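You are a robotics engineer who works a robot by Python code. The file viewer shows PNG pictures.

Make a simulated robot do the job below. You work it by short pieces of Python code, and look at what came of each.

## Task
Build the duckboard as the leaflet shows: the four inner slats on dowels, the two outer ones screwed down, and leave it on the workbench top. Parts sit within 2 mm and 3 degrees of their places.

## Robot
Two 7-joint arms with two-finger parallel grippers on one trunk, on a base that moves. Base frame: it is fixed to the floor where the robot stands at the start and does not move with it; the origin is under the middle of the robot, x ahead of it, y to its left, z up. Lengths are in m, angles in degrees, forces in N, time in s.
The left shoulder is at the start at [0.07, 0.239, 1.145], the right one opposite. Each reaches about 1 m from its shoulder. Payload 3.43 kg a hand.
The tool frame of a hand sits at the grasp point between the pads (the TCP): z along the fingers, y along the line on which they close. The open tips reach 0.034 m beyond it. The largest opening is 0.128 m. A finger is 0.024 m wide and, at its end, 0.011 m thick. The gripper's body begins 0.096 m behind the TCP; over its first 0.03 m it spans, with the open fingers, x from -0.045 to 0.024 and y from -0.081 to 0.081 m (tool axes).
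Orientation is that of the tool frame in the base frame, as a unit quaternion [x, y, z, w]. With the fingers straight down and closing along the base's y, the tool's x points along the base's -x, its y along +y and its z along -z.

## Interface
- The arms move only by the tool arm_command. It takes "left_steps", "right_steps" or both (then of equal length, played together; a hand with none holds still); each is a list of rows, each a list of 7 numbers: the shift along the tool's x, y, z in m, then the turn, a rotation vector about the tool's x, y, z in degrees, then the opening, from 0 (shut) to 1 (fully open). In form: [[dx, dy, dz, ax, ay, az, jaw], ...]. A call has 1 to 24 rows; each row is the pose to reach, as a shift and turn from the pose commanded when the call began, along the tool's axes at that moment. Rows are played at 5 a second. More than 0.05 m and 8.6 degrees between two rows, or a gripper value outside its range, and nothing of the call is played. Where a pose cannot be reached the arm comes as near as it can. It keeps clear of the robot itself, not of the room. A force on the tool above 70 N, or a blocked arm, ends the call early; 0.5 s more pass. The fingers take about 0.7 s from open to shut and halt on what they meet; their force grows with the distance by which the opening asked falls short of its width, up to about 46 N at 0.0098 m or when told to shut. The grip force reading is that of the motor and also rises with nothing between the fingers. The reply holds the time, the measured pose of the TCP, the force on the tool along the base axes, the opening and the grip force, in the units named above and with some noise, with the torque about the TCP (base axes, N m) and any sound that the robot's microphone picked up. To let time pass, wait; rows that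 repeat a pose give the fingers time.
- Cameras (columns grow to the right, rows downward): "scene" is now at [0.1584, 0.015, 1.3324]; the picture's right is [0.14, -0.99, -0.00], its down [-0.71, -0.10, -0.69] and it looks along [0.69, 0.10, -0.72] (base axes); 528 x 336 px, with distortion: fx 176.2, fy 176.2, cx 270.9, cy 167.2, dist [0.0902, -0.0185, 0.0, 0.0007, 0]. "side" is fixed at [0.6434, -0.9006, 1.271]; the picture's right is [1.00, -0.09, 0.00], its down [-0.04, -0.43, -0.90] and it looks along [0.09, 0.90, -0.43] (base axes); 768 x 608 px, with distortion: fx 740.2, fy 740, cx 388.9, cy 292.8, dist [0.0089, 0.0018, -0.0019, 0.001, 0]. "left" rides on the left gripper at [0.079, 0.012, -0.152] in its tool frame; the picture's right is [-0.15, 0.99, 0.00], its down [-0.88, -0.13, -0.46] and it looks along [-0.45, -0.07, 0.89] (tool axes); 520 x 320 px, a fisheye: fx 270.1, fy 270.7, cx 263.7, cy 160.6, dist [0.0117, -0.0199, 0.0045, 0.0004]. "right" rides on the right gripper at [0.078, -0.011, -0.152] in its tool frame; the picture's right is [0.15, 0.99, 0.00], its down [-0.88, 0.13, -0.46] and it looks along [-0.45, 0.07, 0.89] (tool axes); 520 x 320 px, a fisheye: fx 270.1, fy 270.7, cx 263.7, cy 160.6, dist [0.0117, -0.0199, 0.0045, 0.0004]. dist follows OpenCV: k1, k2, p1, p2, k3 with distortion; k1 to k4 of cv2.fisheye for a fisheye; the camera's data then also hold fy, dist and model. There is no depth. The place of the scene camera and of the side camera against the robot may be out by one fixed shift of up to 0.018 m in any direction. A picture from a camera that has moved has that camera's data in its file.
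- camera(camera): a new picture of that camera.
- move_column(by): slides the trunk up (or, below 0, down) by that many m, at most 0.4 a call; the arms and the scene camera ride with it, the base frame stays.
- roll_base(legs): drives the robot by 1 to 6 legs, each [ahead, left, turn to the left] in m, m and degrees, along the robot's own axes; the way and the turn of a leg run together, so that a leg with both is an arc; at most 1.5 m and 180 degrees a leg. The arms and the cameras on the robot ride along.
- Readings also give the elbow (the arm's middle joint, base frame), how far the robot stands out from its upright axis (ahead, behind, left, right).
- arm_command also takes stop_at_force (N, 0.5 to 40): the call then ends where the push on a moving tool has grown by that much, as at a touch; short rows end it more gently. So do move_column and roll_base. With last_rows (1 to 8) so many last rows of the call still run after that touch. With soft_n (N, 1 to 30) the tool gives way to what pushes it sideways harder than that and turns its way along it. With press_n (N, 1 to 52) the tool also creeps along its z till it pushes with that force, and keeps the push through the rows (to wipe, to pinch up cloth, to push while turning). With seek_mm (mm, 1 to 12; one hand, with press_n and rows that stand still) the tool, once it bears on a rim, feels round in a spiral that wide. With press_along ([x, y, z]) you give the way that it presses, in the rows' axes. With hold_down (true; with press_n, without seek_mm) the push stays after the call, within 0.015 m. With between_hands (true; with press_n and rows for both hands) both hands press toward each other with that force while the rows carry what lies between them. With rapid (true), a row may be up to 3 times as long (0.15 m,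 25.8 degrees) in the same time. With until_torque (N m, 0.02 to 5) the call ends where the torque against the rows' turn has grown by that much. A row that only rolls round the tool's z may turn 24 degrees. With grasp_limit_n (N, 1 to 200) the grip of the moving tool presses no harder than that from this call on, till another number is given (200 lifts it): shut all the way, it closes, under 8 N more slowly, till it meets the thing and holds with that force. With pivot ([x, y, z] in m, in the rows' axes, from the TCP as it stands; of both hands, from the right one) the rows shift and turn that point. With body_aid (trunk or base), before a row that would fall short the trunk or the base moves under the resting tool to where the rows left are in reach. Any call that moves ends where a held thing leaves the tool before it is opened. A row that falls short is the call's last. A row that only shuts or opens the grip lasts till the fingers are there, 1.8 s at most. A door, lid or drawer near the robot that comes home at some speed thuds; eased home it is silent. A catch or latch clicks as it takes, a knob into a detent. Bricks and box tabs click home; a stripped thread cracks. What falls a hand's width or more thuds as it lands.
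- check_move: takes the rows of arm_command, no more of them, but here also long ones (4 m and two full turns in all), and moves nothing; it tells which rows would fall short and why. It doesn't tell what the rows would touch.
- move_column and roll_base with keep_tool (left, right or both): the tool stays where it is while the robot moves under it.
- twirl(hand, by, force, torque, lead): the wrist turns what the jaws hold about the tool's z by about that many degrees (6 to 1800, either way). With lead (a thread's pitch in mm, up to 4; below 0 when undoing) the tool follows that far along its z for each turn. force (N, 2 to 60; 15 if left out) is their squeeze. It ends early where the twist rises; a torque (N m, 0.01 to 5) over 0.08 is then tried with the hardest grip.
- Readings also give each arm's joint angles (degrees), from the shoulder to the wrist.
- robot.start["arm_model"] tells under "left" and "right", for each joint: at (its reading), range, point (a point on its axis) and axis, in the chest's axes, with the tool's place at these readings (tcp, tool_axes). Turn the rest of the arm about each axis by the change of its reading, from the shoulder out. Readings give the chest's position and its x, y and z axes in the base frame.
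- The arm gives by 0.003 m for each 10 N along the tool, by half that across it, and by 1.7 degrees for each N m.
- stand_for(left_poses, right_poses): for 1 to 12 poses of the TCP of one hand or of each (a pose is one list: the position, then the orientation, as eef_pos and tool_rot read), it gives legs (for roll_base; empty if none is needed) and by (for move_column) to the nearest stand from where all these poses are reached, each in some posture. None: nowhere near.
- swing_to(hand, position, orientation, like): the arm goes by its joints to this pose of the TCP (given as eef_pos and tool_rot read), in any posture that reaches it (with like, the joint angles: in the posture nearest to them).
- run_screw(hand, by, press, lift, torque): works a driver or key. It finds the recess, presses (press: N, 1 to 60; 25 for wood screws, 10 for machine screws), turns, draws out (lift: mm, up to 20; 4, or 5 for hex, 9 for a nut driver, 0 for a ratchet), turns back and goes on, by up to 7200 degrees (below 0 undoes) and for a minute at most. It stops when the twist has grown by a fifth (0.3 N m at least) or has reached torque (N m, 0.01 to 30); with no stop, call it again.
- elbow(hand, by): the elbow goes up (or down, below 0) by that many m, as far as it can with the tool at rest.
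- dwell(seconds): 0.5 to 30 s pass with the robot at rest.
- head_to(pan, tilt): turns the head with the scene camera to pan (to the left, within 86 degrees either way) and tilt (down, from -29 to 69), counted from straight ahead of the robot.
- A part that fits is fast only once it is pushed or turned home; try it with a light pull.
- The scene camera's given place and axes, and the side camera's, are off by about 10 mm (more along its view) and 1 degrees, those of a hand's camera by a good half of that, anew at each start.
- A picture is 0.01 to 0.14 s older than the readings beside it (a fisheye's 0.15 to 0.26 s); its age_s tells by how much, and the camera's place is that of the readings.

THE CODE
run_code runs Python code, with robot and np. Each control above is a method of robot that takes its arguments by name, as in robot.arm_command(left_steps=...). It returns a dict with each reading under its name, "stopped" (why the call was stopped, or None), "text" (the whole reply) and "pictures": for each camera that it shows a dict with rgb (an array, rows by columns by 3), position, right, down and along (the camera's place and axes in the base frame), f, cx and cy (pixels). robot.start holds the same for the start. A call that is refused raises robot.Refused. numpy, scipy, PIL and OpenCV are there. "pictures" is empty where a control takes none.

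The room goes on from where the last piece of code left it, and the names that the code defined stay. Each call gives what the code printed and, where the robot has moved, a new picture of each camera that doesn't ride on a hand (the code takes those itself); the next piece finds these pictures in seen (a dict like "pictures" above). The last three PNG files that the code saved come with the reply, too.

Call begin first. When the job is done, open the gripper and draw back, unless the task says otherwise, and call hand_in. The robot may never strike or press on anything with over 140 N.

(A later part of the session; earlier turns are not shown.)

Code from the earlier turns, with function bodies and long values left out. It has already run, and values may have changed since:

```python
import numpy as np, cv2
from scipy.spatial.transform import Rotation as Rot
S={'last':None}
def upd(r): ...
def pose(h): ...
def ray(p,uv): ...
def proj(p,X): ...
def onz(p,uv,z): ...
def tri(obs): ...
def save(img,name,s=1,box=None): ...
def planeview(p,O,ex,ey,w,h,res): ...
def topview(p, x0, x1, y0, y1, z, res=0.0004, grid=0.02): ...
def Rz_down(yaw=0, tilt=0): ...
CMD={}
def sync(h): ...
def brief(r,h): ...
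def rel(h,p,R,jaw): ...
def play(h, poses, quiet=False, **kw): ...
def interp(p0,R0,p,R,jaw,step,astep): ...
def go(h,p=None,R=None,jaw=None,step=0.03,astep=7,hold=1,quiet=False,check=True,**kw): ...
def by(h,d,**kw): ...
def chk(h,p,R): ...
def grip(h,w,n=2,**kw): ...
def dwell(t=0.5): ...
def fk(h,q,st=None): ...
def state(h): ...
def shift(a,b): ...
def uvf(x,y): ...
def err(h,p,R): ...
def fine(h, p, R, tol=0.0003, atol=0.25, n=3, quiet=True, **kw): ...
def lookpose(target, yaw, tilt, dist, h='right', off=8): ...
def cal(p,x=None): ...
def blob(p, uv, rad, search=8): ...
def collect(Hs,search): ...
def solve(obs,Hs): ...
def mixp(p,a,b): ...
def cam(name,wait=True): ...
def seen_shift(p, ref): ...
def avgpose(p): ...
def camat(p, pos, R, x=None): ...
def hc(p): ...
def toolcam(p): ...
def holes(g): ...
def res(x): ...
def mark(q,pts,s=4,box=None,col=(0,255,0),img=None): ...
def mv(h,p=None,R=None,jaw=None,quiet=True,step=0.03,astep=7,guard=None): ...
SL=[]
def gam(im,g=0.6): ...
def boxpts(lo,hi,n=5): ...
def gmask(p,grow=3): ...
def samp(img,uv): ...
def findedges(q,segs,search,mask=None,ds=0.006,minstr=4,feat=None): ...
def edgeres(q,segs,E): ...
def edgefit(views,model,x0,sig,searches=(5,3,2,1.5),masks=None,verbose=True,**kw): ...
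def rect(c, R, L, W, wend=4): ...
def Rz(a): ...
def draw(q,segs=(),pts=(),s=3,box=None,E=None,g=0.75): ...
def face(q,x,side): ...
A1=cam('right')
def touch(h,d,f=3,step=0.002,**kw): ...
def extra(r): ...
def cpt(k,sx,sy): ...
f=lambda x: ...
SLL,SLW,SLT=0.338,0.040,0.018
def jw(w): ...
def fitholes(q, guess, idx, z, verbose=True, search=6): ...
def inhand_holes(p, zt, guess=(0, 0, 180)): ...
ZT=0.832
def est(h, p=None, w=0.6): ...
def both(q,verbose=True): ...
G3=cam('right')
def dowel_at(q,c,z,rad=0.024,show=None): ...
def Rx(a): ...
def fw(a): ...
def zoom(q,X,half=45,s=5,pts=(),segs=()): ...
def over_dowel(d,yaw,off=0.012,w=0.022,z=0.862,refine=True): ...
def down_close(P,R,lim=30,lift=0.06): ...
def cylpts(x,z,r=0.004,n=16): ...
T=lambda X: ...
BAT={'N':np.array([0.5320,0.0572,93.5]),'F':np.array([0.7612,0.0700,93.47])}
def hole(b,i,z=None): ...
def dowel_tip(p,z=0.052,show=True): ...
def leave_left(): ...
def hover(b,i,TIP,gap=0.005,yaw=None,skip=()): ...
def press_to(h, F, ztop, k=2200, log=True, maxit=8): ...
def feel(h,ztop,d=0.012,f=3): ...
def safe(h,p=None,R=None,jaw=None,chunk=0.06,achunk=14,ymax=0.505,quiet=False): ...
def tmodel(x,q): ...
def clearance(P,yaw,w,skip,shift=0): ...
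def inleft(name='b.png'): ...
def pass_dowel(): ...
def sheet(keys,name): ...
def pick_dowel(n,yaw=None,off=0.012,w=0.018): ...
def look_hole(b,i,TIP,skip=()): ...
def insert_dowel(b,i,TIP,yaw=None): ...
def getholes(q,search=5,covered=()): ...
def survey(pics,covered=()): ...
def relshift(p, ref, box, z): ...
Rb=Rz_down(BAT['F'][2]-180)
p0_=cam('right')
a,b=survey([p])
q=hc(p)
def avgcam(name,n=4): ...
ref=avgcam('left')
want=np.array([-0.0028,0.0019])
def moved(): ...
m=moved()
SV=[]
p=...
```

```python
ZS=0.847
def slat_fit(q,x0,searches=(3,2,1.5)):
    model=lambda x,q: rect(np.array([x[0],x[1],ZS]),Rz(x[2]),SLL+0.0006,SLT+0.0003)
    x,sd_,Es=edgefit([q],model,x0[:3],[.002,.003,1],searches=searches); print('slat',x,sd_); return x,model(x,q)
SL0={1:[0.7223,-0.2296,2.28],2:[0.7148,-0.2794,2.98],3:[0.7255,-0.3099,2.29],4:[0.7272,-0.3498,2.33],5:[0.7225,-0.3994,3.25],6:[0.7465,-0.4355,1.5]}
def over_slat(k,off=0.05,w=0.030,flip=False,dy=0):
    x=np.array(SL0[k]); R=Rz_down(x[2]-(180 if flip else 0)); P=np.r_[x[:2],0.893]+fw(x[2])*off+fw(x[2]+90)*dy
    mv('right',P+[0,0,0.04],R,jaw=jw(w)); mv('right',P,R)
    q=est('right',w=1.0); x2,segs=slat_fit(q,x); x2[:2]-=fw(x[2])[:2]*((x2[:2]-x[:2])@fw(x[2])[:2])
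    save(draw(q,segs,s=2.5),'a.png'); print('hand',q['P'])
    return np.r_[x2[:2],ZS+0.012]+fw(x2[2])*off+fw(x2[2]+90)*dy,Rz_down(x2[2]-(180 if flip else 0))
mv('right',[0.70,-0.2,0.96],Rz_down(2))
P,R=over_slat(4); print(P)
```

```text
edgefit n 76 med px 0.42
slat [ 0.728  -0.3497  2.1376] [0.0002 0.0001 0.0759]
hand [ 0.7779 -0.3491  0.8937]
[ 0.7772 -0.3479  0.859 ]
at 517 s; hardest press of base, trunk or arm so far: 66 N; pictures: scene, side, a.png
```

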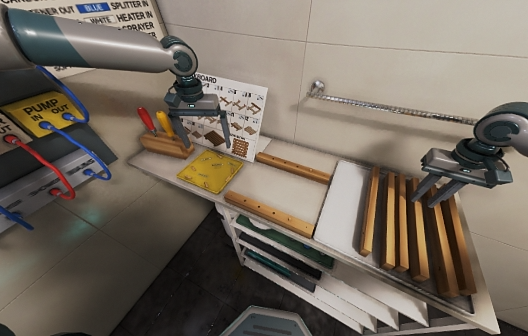

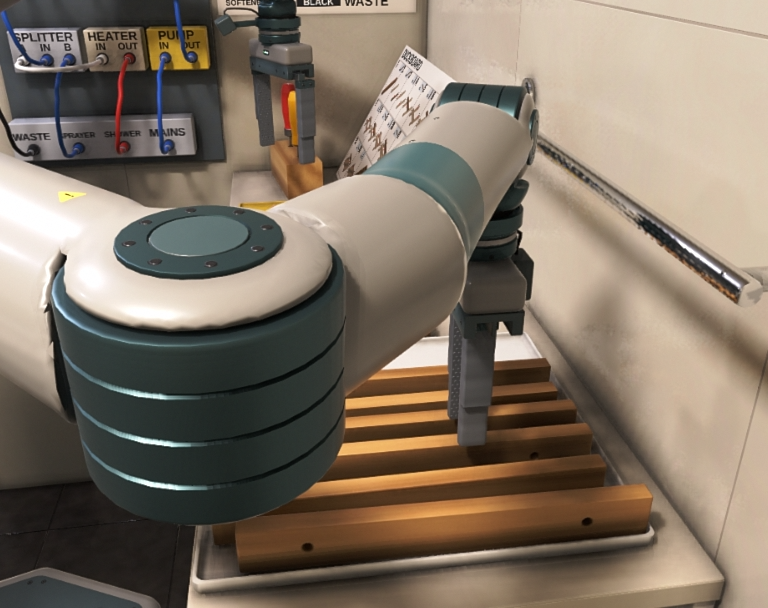

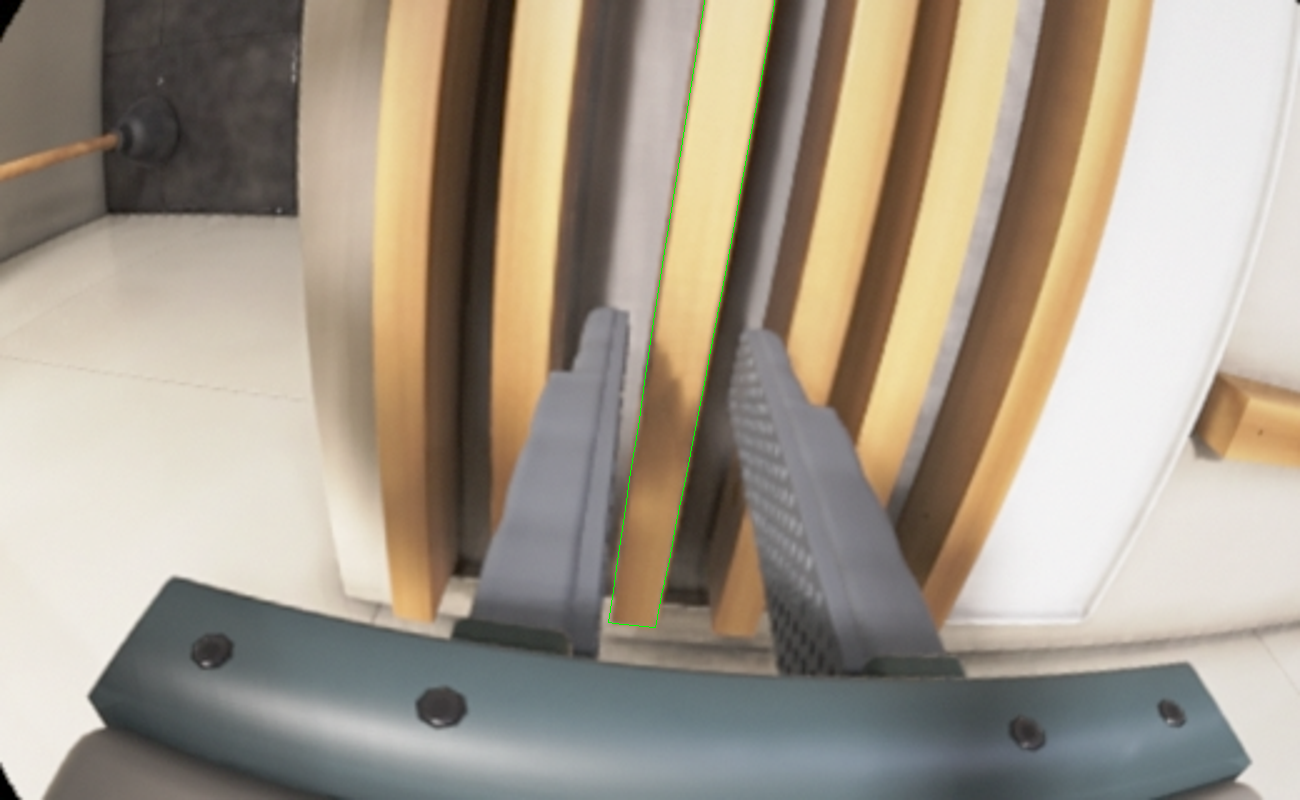

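```python
def take_slat(P,R):
    r=go('right',P,R,step=0.004,stop_at_force=3,check=False)
    if r['stopped']: raise RuntimeError('met something')
    q=hc(cam('right')); zt=q['P'][2]-ZS
    r=grip('right',0,n=3,grasp_limit_n=200)
    r=by('right',[0,0,0.08],step=0.012,check=False,hold=2); print('load',r['right_mean force'],'top below tcp',zt)
    return zt
zt=take_slat(P,R)
SC=np.array([0.63,0.0,0.95]); RSR=Rx(45)*Rz_down(0); RSL=Rx(-45)*Rz_down(0)
def slat_pass_pose(zt,off=0.05):
    # slat centre in the right tool
    c=np.array([off,0,zt+SLW/2]); PRs=SC-RSR.apply(c); PLs=SC-RSL.apply([0,0,0.034-0.010+SLT/2]); return c,PRs,PLs
cR,PRs,PLs=slat_pass_pose(zt); print(PRs,PLs)
mv('right',[0.70,-0.20,0.96],Rz_down(0))
mv('right',PRs,RSR,guard=True,quiet=False)
mv('left',[0.62,0.22,1.02],Rz_down(0),jaw=jw(0.06))
mv('left',PLs-RSL.apply([0,0,0.05]),RSL,quiet=False)
pl=cam('left'); pr=cam('right'); ql=est('left',pl); qr=est('right',pr)
def slat_box(c,R):
    # R: x along, y across the width, z = plain top face normal
    return rect(c+R.apply([0,0,SLT/2]),R,SLL,SLW)+rect(c-R.apply([0,0,SLT/2]),R,SLL,SLW)
Rs=qr['R']*Rot.from_matrix(np.array([[-1,0,0],[0,0,1],[0,1,0]]).T); cs=qr['P']+qr['R'].apply(cR)
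save(np.vstack([draw(ql,slat_box(cs,Rs),s=2),draw(qr,slat_box(cs,Rs),s=2)]),'a.png')
```

```text
right t=519.1 pos [ 0.7763 -0.3466  0.859 ] F [-0.6, -0.4, -0.6] T [0.0, -0.07, -0.01] w 0.0307 g 0.0 stopped: None
right t=520.5 pos [ 0.7758 -0.3462  0.859 ] F [1.2, -1.8, 0.3] T [-0.06, -0.03, 0.14] w 0.0174 g 45.8 stopped: None
  >> stopped in row 9 (right hand): the held thing left the tool; the commanded pose is now the measured one
right t=522.7 pos [ 0.7754 -0.3467  0.9386] F [-0.7, 0.6, -0.2] T [-0.01, 0.0, 0.01] w 0.0 g 32.2 stopped: stopped in row 9 (right hand): the held thing left the tool; the commanded pose is now the measured one
load [-0.25, 0.03, 0.2] top below tcp 0.012423515711531996
[ 0.68   -0.0229  0.9729] [0.63   0.0233 0.9733]
right [ 0.6794 -0.0223  0.9727] err [ 0.0006 -0.0006  0.0002] [-0.0282  0.      0.    ]
right elbow [0.6759, -0.5154, 1.0582] q [71.6, 47.6, -66.7, 124.9, -99.8, 59.9, -83.6] chest [0.139, -0.1553, 1.1453] base [0.1345, -0.1576, 21.5]
left [0.6309 0.0588 1.0089] err [-0.0009 -0.0001 -0.0002] [0.178 0.    0.   ]
left elbow [0.3634, 0.4361, 1.1942] q [98.1, 36.5, -96.5, 103.2, 132.4, -57.6, 32.6] chest [0.1402, -0.1553, 1.1453] base [0.1345, -0.1576, 21.5]
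at 539 s; hardest press of base, trunk or arm so far: 66 N; pictures: scene, side, a.png
```

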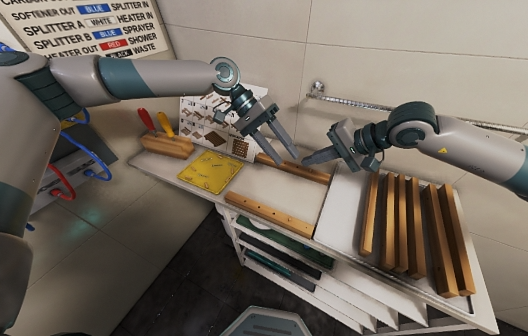

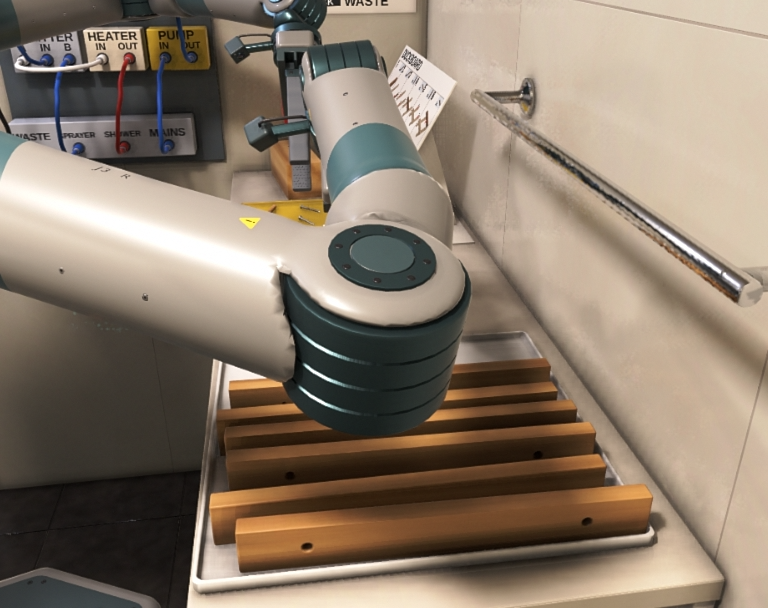

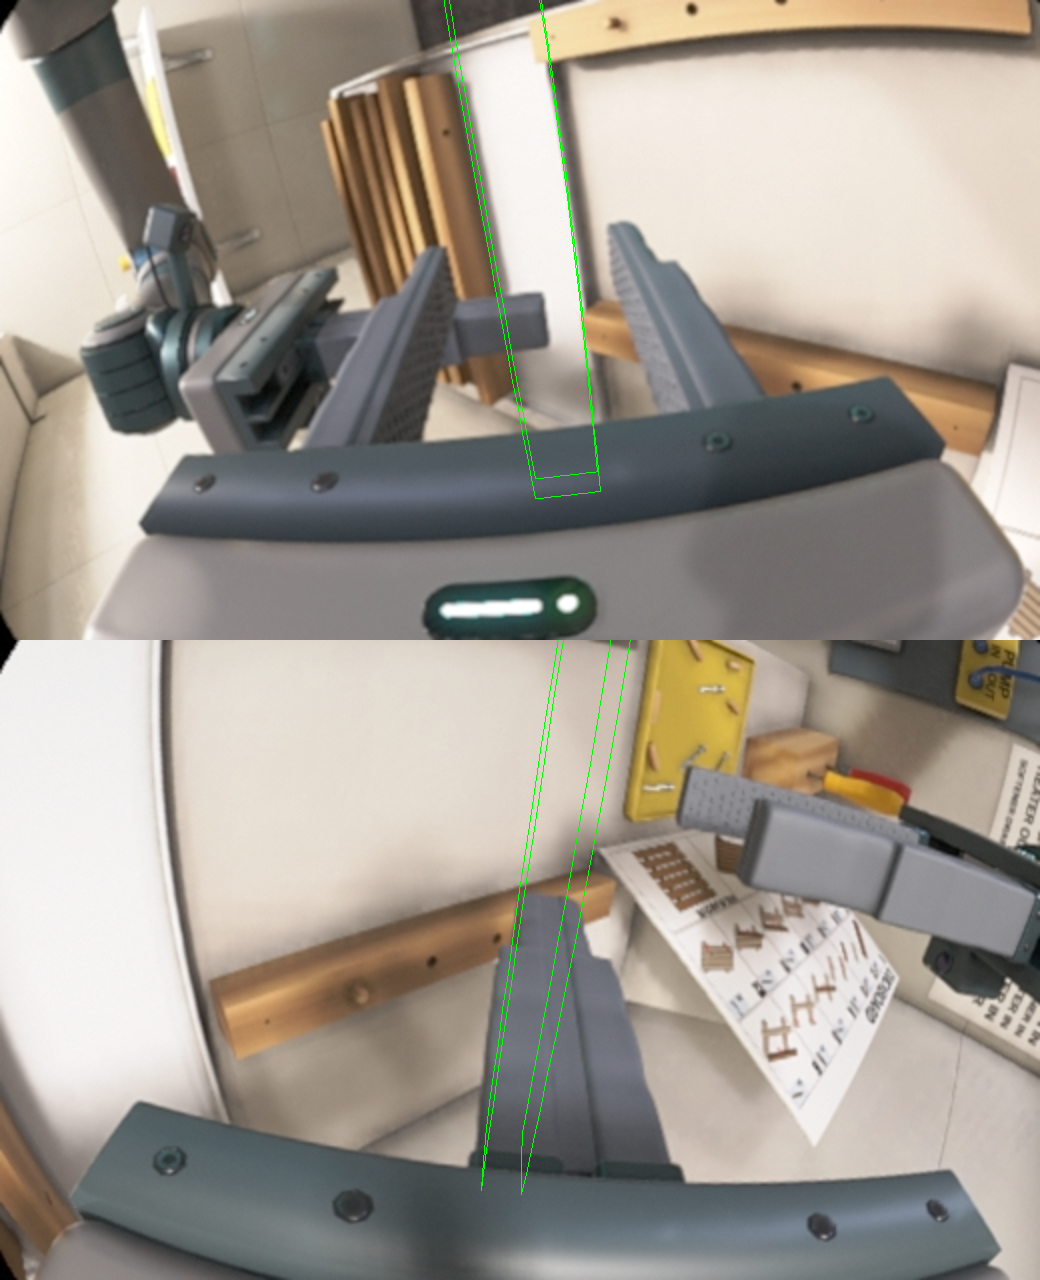

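```python
mv('left',[0.62,0.22,1.02],Rz_down(0))
mv('right',[0.68,-0.20,0.98],Rz_down(2),jaw=0.5)
mv('right',[0.66,-0.35,1.0],Rz_down(2),jaw=1); pa=cam('right')
save(topview(hc(pa),0.52,0.94,-0.48,-0.19,0.847,0.0004),'b.png')
for k in (3,4,5):
    x0=np.array(SL0[k])+([0.004,0,0] if k==4 else 0); x,segs=slat_fit(hc(pa),x0,searches=(5,3,2,1.5))
    if k==4: SL0[4]=list(x)
```

```text
edgefit n 116 med px 0.36
slat [ 0.7312 -0.3103  2.2292] [0.0004 0.0001 0.0521]
edgefit n 120 med px 0.37
slat [ 0.7311 -0.3477  1.7017] [0.0001 0.0001 0.0463]
edgefit n 114 med px 0.24
slat [ 0.7232 -0.4002  3.2023] [0.0003 0.0001 0.0457]
at 548 s; hardest press of base, trunk or arm so far: 66 N; pictures: scene, side, b.png
```

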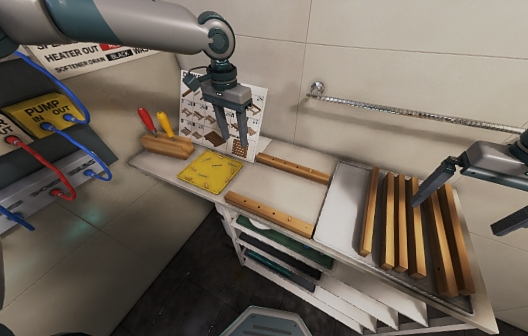

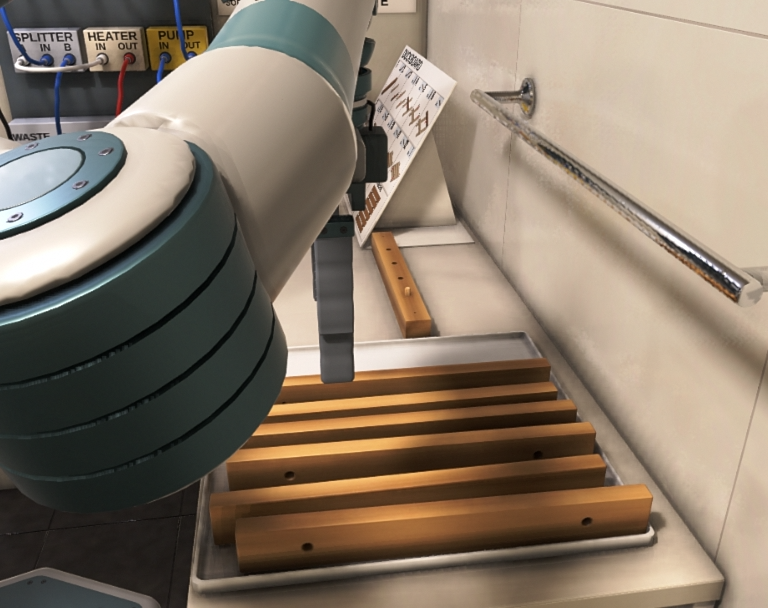

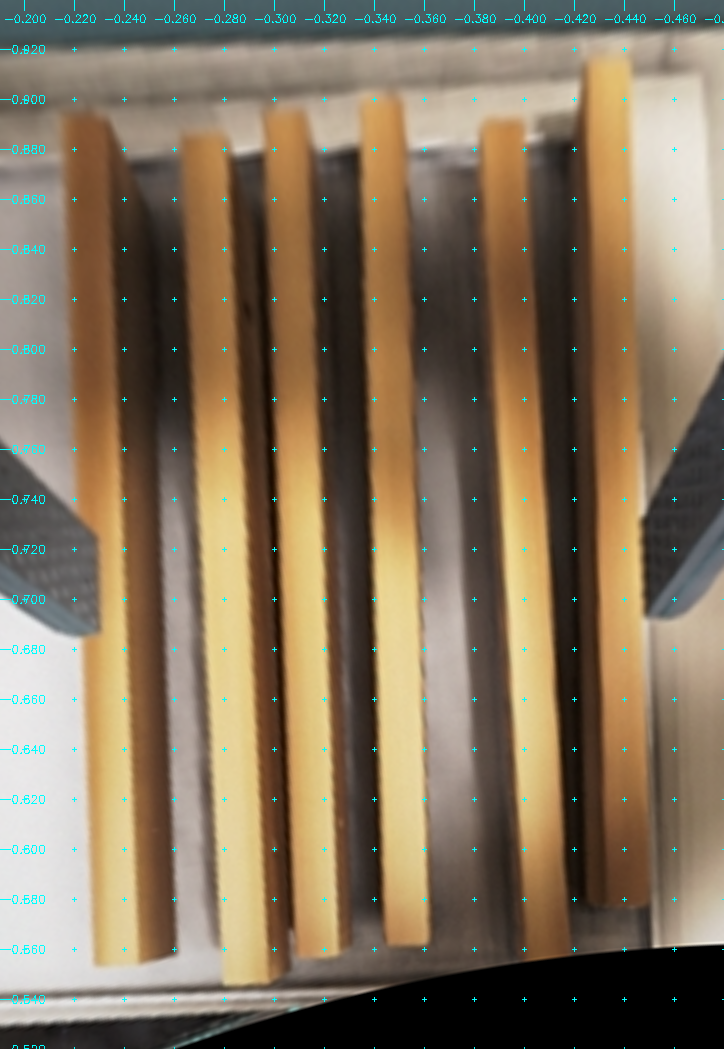

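```python
P,R=over_slat(4,off=0.0); P[2]=ZS+0.005
r=go('right',P,R,step=0.004,stop_at_force=3,check=False); assert not r['stopped']
q=hc(cam('right')); zt=q['P'][2]-ZS
r=grip('right',0,n=4)
ims=[]
for dz in (0,0.002,0.003,0.005,0.01):
    r=by('right',[0,0,dz],check=False,hold=3,step=0.002,quiet=True); print(dz,pose('right')[0],r['right_mean force'],r['right_wrist_torque'],r['right_width'],r['right_gripper_force'],r['stopped'])
    if r['stopped']: break
    ims.append(cam('right')['rgb'][:270,170:370])
save(np.hstack(ims),'a.png',1.6)
```

```text
edgefit n 74 med px 0.45
slat [ 0.7311 -0.3473  1.5572] [0.002  0.0001 0.0722]
hand [ 0.7315 -0.3473  0.8931]
right t=553.8 pos [ 0.7309 -0.3469  0.8519] F [0.0, -0.3, 0.0] T [0.01, 0.0, 0.02] w 0.0308 g 0.0 stopped: None
right t=555.4 pos [ 0.7307 -0.3472  0.8518] F [0.4, 0.4, 0.3] T [0.0, -0.38, -0.02] w 0.0174 g 46.1 stopped: None
0 [ 0.7306 -0.3472  0.8518] [0.26, -0.31, 0.9] [0.01, 0.09, 0.09] 0.0174 46.0 None
0.002 [ 0.7308 -0.3467  0.853 ] [-0.05, -0.36, -1.65] [-0.02, 0.03, 0.03] 0.0174 46.1 None
0.003 [ 0.7291 -0.3469  0.8562] [-0.01, -0.11, -1.85] [-0.01, 0.01, 0.0] 0.0174 46.0 None
0.005 [ 0.7297 -0.3458  0.8605] [0.13, 0.08, -2.23] [-0.01, 0.04, -0.02] 0.0174 46.5 None
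0.01 [ 0.73   -0.3466  0.8728] [0.23, 0.06, -1.78] [-0.02, 0.0, -0.01] 0.0174 46.4 None
at 564 s; hardest press of base, trunk or arm so far: 66 N; pictures: scene, side, a.png
```

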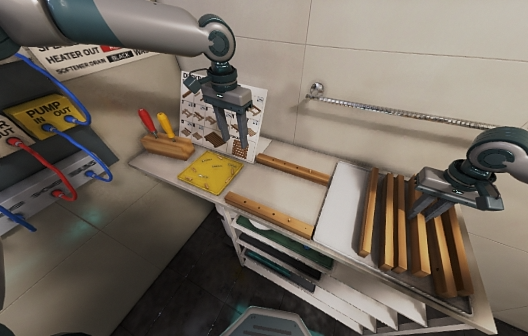

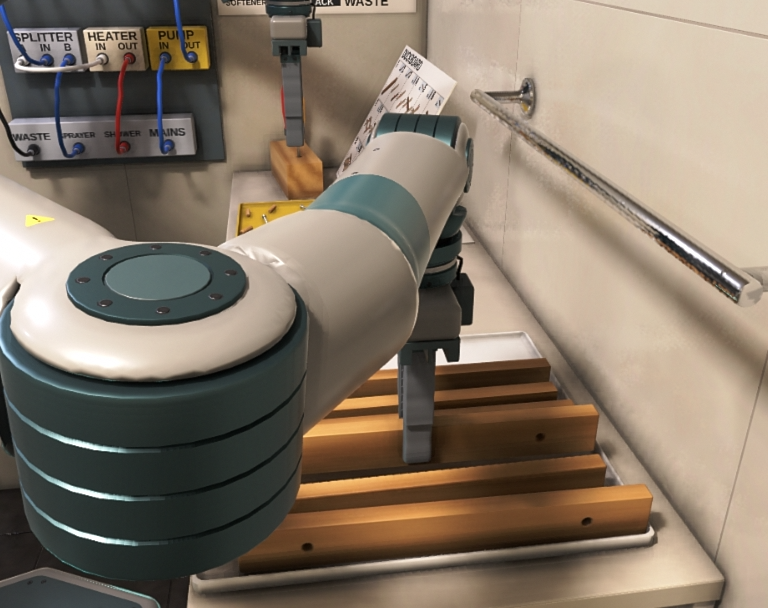

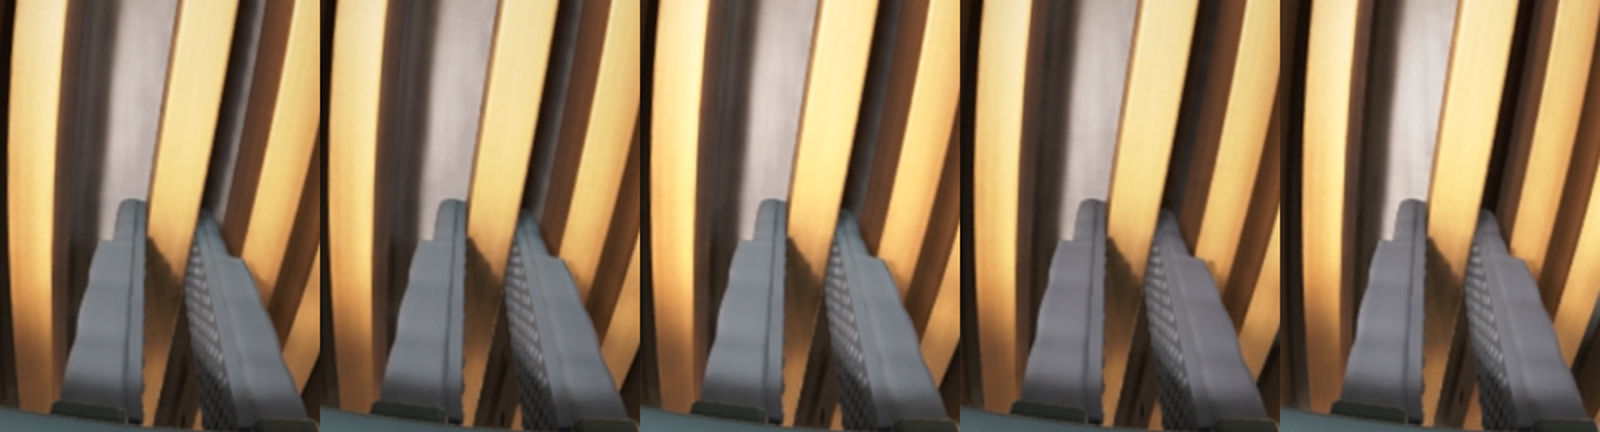

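```python
Pz=CMD['right'][0].copy(); R0=CMD['right'][1]
pA=cam('right'); dwell(4); pB=cam('right')
print('creep diff',np.abs(pA['rgb'][:110,270:300].astype(int)-pB['rgb'][:110,270:300]).mean())
go('right',Pz+[0,0,-0.017],check=False,step=0.004,quiet=True)
def meanT(h,n=4):
    T=[];F=[]
    for k in range(n):
        r=dwell(0.5); T.append(r[h+'_wrist_torque']); F.append(r[h+'_mean force'])
    return np.mean(F,0).round(2),np.mean(T,0).round(3)
print(0,meanT('right'))
for a in (1,1.5,2,2.5,3,4):
    go('right',R=R0*Rot.from_euler('y',a,degrees=True),check=False,quiet=True,hold=0)
    print(a,meanT('right',3),pose('right')[0],(R0.inv()*pose('right')[1]).as_rotvec(degrees=True).round(2),S['last']['right_width'])
go('right',R=R0,check=False,quiet=True); print(meanT('right',3))
```

```text
creep diff 3.252020202020202
0 (array([-0.14, -0.12, -1.81]), array([0.015, 0.018, 0.015]))
1 (array([ 0.01,  0.03, -1.84]), array([-0.023,  0.013, -0.007])) [ 0.7303 -0.3474  0.8546] [-0.36  0.91 -0.28] 0.0174
1.5 (array([-0.22,  0.08, -0.47]), array([ 0.03 , -0.253,  0.013])) [ 0.7304 -0.3471  0.8551] [ 0.1   1.03 -0.16] 0.0174
2 (array([1.64, 0.33, 1.28]), array([ 0.06 , -0.61 ,  0.047])) [ 0.7305 -0.3462  0.855 ] [-0.02  1.15 -0.28] 0.0174
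2.5 (array([1.37, 0.54, 1.77]), array([ 0.073, -0.667,  0.073])) [ 0.7303 -0.3465  0.8545] [-0.02  1.26 -0.39] 0.0174
3 (array([1.34, 0.14, 2.08]), array([ 0.023, -0.673,  0.043])) [ 0.7299 -0.3476  0.8557] [-0.25  1.83 -0.51] 0.0174
4 (array([ 1.98, -0.37,  1.84]), array([-0.02 , -0.67 , -0.063])) [ 0.7302 -0.3459  0.8562] [-0.16  3.09 -0.39] 0.0174
(array([-0.26, -0.82, -0.61]), array([-0.06,  0.3 ,  0.19]))
at 586 s; hardest press of base, trunk or arm so far: 66 N; pictures: scene, side
```

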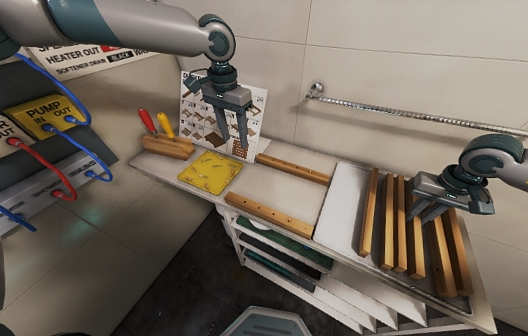

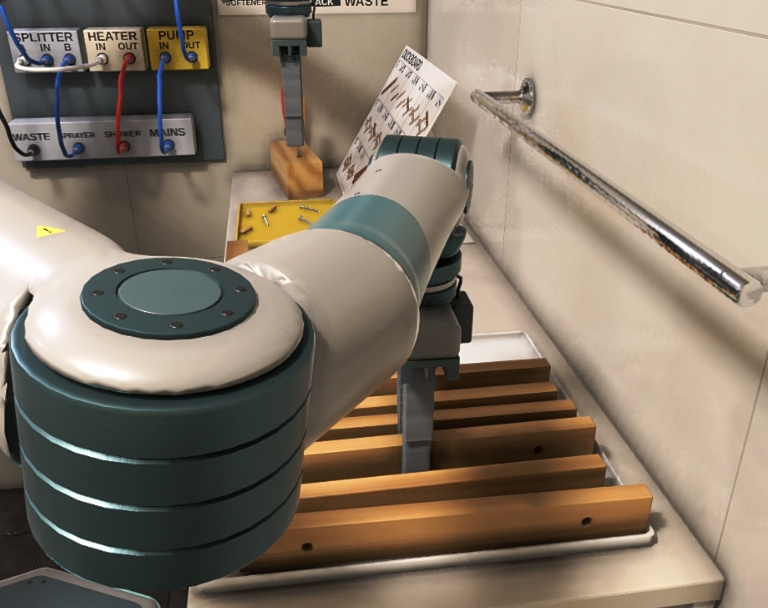

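```python
r=touch('right',[0,0,-0.006],f=4,step=0.001); brief(r,'right')
grip('right',0.028,n=3)
by('right',[0,0,0.042],step=0.01,check=False,quiet=True)
OFF=0.035
def take_slat(P,R):
    P=np.array(P); P[2]=ZS+0.005
    r=go('right',P,R,step=0.004,stop_at_force=3,check=False)
    if r['stopped']: raise RuntimeError('met something')
    q=hc(cam('right')); zt=q['P'][2]-ZS
    r=grip('right',0,n=4)
    for dz,st in((0.004,0.002),(0.016,0.004),(0.035,0.005)):
        r=by('right',[0,0,dz],step=st,check=False,hold=3,quiet=True); print('load',r['right_mean force'],r['right_wrist_torque'],r['right_width'])
        if r['stopped']: raise RuntimeError('lost')
    return zt
P,R=over_slat(4,off=OFF)
zt=take_slat(P,R); print(zt)
```

```text
>> stopped in row 6 (right hand): force
right t=588.1 pos [ 0.731  -0.346   0.8514] F [0.6, -0.5, -0.2] T [0.02, 0.19, 0.0] w 0.0174 g 45.7 stopped: stopped in row 6 (right hand): the force on the tool changed by as much as was asked; the commanded pose now lies on the row's line, as far along as the tool got
right t=589.0 pos [ 0.7312 -0.3465  0.851 ] F [0.0, 0.2, 0.2] T [-0.05, -0.03, -0.02] w 0.0278 g 0.0 stopped: None
edgefit n 75 med px 0.68
slat [ 0.7311 -0.3474  1.9799] [0.002  0.0002 0.0834]
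hand [ 0.7669 -0.3475  0.8934]
right t=595.6 pos [ 0.7654 -0.3458  0.8531] F [0.0, -0.4, -0.6] T [0.0, -0.02, 0.0] w 0.0306 g 0.0 stopped: None
right t=597.2 pos [ 0.7653 -0.346   0.853 ] F [0.2, -0.3, -0.2] T [0.06, -0.27, 0.02] w 0.0177 g 46.0 stopped: None
load [-0.24, -0.13, -1.91] [0.0, -0.08, -0.01] 0.0177
load [-0.05, 0.07, -1.75] [0.01, -0.09, -0.06] 0.0177
load [-0.05, -0.01, -1.47] [0.01, -0.08, -0.01] 0.0177
0.005832181491973953
at 602 s; hardest press of base, trunk or arm so far: 66 N; pictures: scene, side, a.png
```

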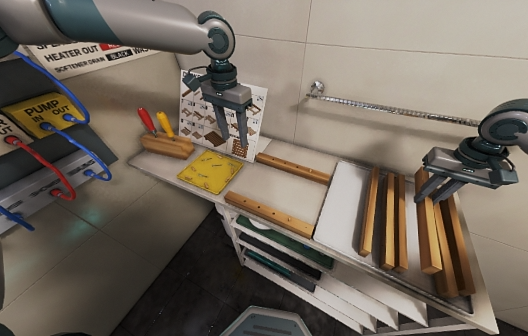

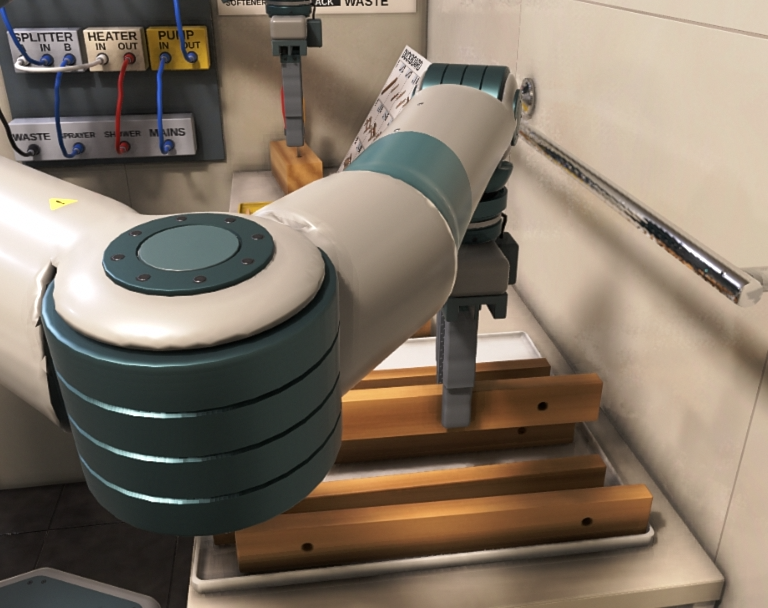

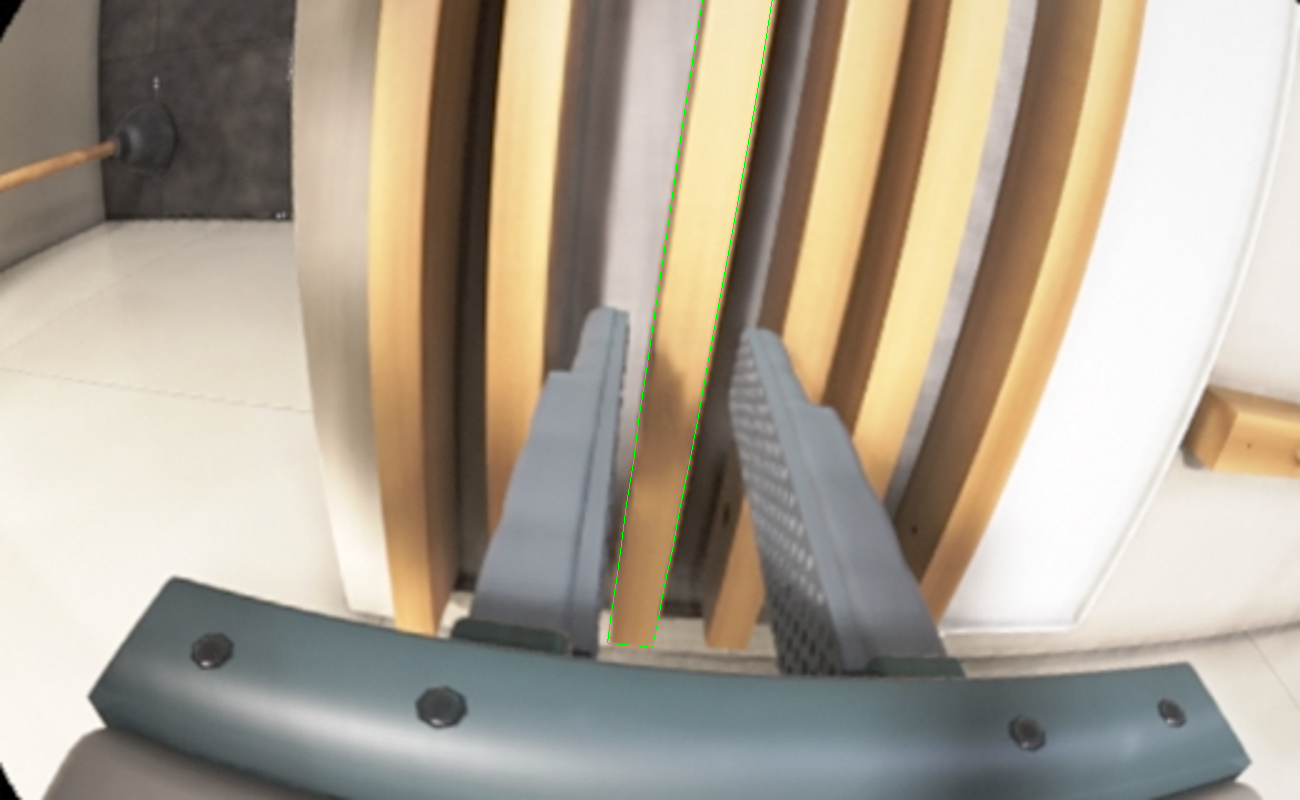

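```python
SC=np.array([0.665,-0.13,0.895])
cR,PRs,PLs=slat_pass_pose(zt,OFF); print(PRs,PLs)
mv('right',[0.715,-0.16,0.915],Rz_down(0),step=0.012,astep=3)
mv('right',PRs,RSR,step=0.012,astep=4,quiet=False)
print(S['last']['right_width'],dwell()['right_mean force'])
mv('left',[0.63,0.10,1.02],Rz_down(0),jaw=jw(0.06))
mv('left',PLs-RSL.apply([0,0,0.04]),RSL,quiet=False)
pl=cam('left'); pr=cam('right'); ql=est('left',pl); qr=est('right',pr)
MS=Rot.from_matrix(np.array([[-1,0,0],[0,0,1],[0,1,0]]).T)
Rs=qr['R']*MS; cs=qr['P']+qr['R'].apply(cR)
save(np.vstack([draw(ql,slat_box(cs,Rs),s=2),draw(qr,slat_box(cs,Rs),s=2)]),'a.png')
```

```text
[ 0.7    -0.1483  0.9133] [ 0.665  -0.1067  0.9183]
right [ 0.7003 -0.1484  0.9137] err [-0.0003  0.0001 -0.0004] [ 0.3332 -0.0439  0.1059]
right elbow [0.5978, -0.6379, 1.0576] q [61.2, 65.9, -65.3, 126.0, -90.5, 51.1, -104.3] chest [0.141, -0.1561, 1.1437] base [0.1345, -0.1576, 21.5]
0.0177 [0.29, 0.38, -1.77]
left [ 0.6652 -0.0767  0.9472] err [-0.0002 -0.0017 -0.0006] [ 0.0282 -0.2117  0.0877]
left elbow [0.4515, 0.3547, 1.1473] q [91.0, 20.3, -95.7, 99.2, 120.7, -48.8, 44.1] chest [0.1403, -0.1565, 1.1439] base [0.1345, -0.1576, 21.5]
at 616 s; hardest press of base, trunk or arm so far: 66 N; pictures: scene, side, a.png
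```

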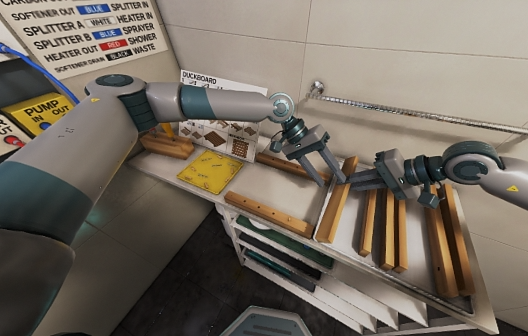

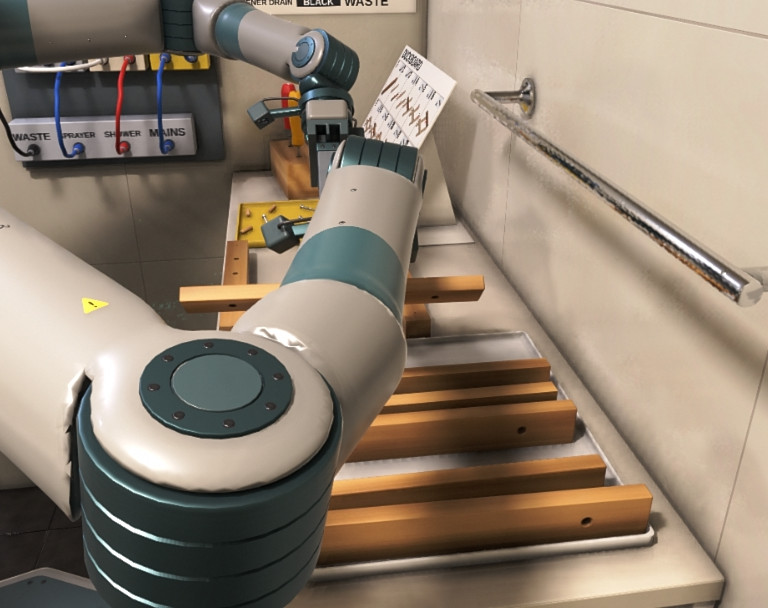

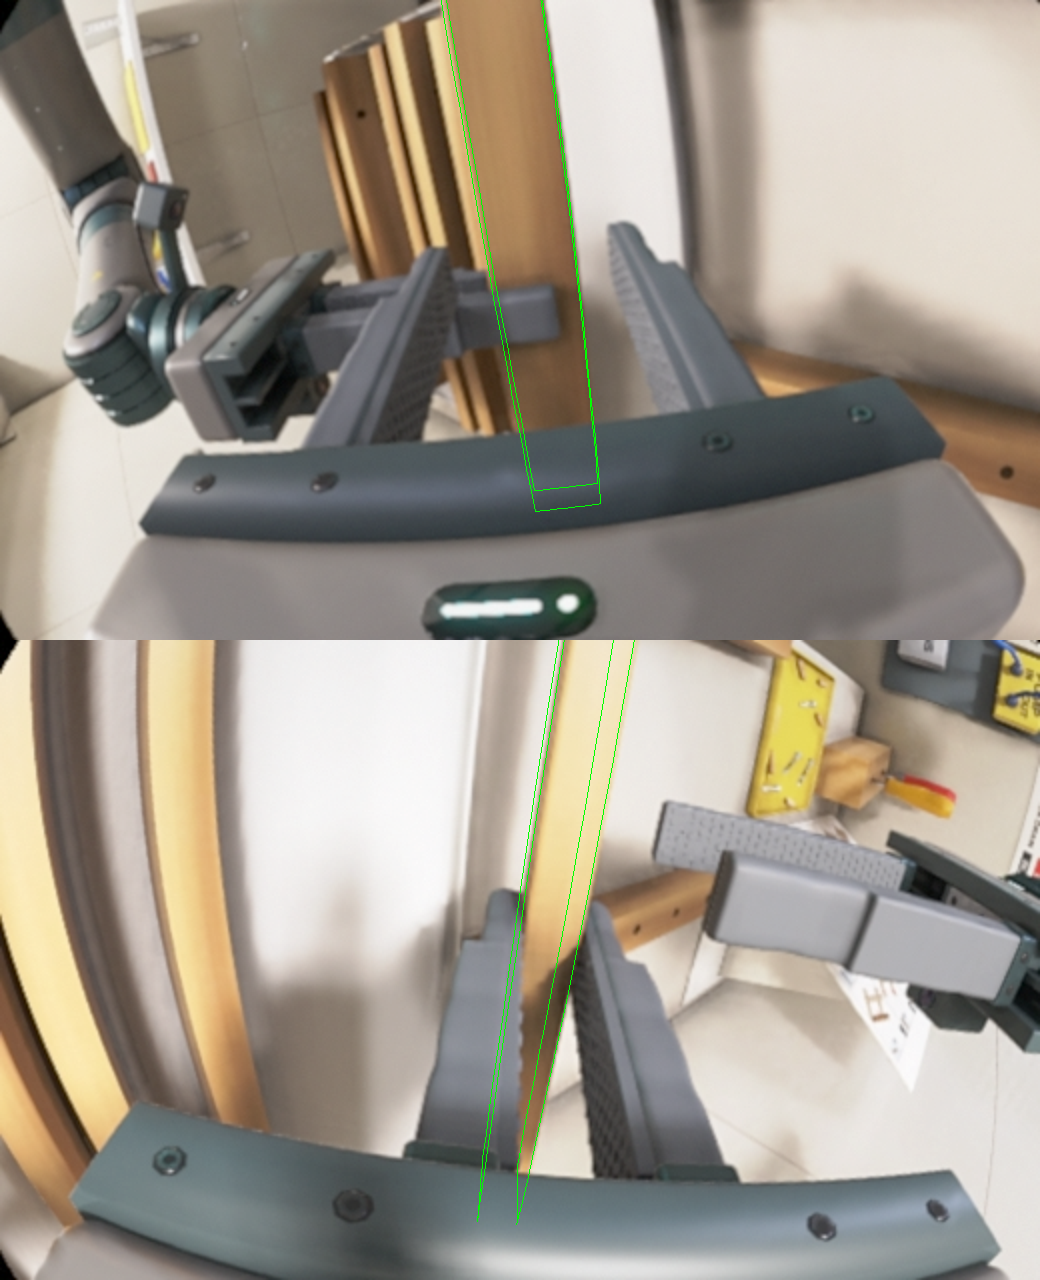

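```python
def slat_inleft(p,ztop):
    q=camat(p,np.zeros(3),Rz_down(0))
    model=lambda x,q: rect(np.array([0,x[0],-ztop]),Rz(x[1]),SLL,x[2])[0::2]
    x,sd_,Es=edgefit([q],model,[0,0,SLW],[.003,1,.002],searches=(3,2,1.5),verbose=False); print('in left: y %.2f mm yaw %.2f width %.2f'%(x[0]*1000,x[1],x[2]*1000)); return x
def left_take(depth=0.012):
    cs=CMD['right'][0]+CMD['right'][1].apply(cR)
    cL=np.array([0,0,0.034-depth+SLT/2])
    r=go('left',cs-RSL.apply(cL),RSL,step=0.005,stop_at_force=3,check=False,quiet=True)
    if r['stopped']: raise RuntimeError('met something')
    x=slat_inleft(cam('left'),0.034-depth)
    if abs(x[0])>0.001: go('left',CMD['left'][0]+RSL.apply([0,x[0],0]),check=False,quiet=True)
    r=grip('left',0,n=4,grasp_limit_n=200); print('right',r['right_wrist_force'],r['right_wrist_torque'])
    assert 0.037<r['left_width']<0.042
    ql=hc(cam('left')); qr=hc(cam('right')); cL=ql['R'].inv().apply(qr['P']+qr['R'].apply(cR)-ql['P']); print('centre in left',cL)
    r=grip('right',0.034,n=3)
    r=go('right',CMD['right'][0]-RSR.apply([0,0,0.05]),step=0.008,stop_at_force=4,check=False); print(r['left_width'],dwell()['left_mean force'])
    return cL
cL=left_take()
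p=cam('left'); xl=slat_inleft(p,0.022); save(p,'a.png',2)
```

```text
in left: y 1.27 mm yaw -0.51 width 40.28
left t=620.9 pos [ 0.6659 -0.1076  0.9174] F [-1.4, -1.1, 1.0] T [0.07, 0.02, 0.02] w 0.0413 g 45.7 stopped: None
right [2.1, 0.8, -1.4] [-0.15, -0.1, -0.16]
centre in left [-0.0003 -0.0003  0.0306]
right t=622.9 pos [ 0.7007 -0.1469  0.9141] F [0.1, -1.4, 0.4] T [0.0, 0.04, 0.02] w 0.0337 g 0.1 stopped: None
right t=625.4 pos [ 0.7001 -0.183   0.9497] F [0.6, 0.3, -0.3] T [0.0, 0.02, 0.0] w 0.0337 g 0.0 stopped: None
0.0413 [0.48, -0.07, -0.02]
in left: y 0.81 mm yaw -0.35 width 40.20
at 626 s; hardest press of base, trunk or arm so far: 66 N; pictures: scene, side, a.png
```

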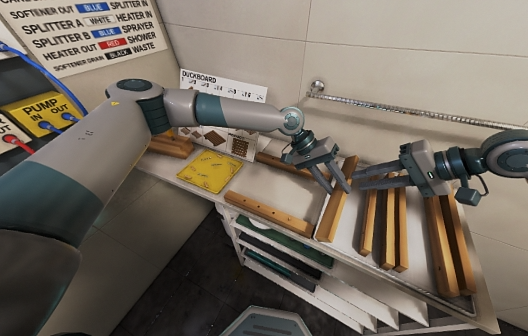

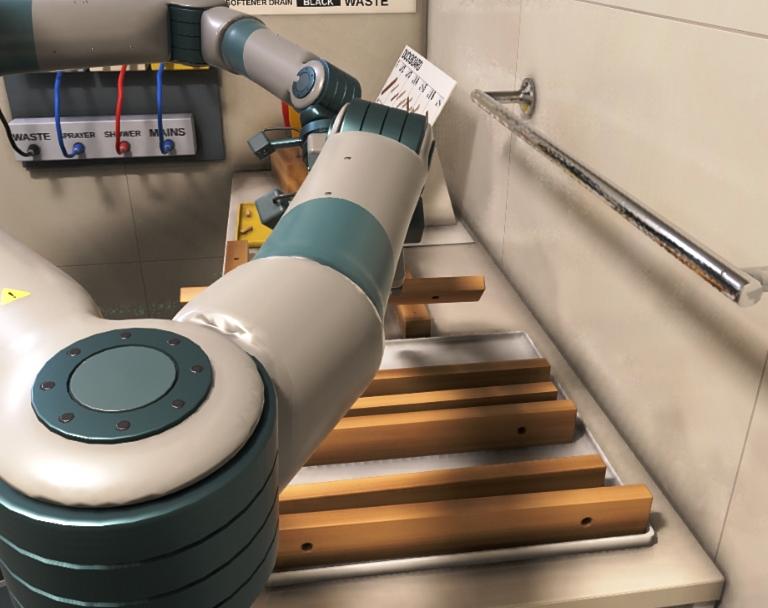

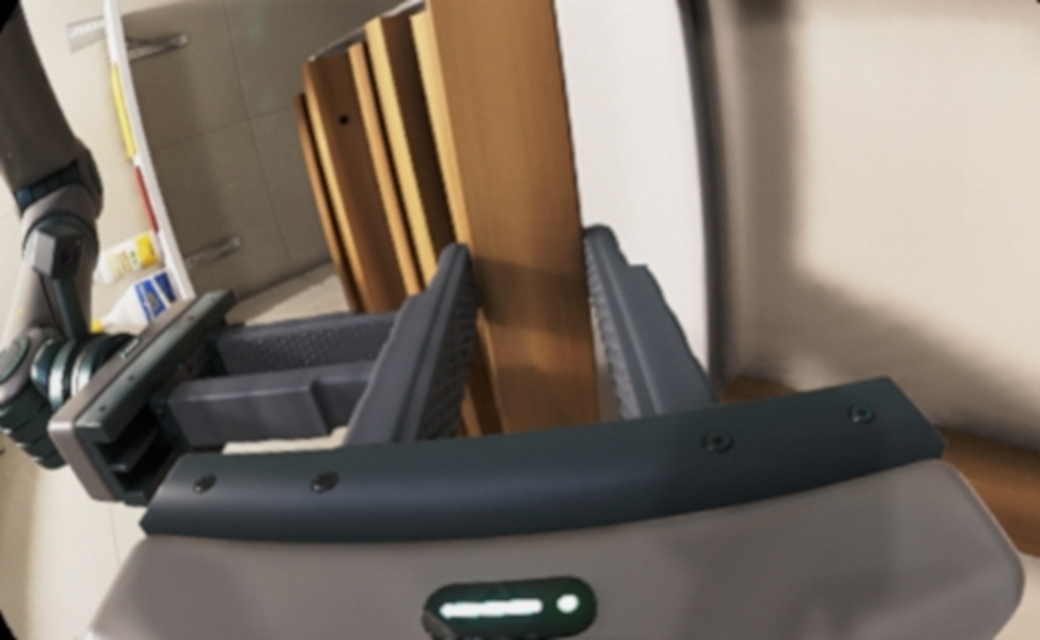

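```python
pr=cam('right'); qr=hc(pr); pl=cam('left'); ql=hc(pl)
cs=ql['P']+ql['R'].apply([0,0,0.031]); Rs=ql['R']*Rz_down(0).inv()
tips=[ql['P']+ql['R'].apply([sx*0.012,-0.02-t,0.034]) for sx in(-1,1) for t in(0,0.011)]
save(draw(qr,slat_box(cs,Rs),tips,s=4,box=(200,20,440,270)),'a.png')
ZS_fit=[]
vs=[hc(p) for p in SL[:4]]
def m2(x,q):
    k=SL0[1]; R=Rz(k[2]); side=1 if q['position'][1]>k[1] else -1
    if abs(q['position'][1]-k[1])<0.08: return [None,None]
    o=np.array([k[0],k[1],0])+R.apply([0,side*0.009,0]); d=R.apply([0.16,0,0])
    return [(o-d+[0,0,x[0]],o+d+[0,0,x[0]]),(o-d+[0,0,x[1]],o+d+[0,0,x[1]])]
for q in [hc(G3),hc(A1),hc(SV[2]),hc(SL[3])]:
    print(edgefit([q],m2,[0.8475,0.807],[.003,.003],searches=(3,2,1.5))[0])
```

```text
edgefit n 98 med px 0.06
[0.8476 0.8051]
edgefit n 66 med px 0.05
[0.8479 0.8067]
edgefit n 92 med px 0.07
[0.8473 0.8051]
edgefit n 92 med px 0.12
[0.8479 0.8068]
at 627 s; hardest press of base, trunk or arm so far: 66 N; pictures: scene, side, a.png
```

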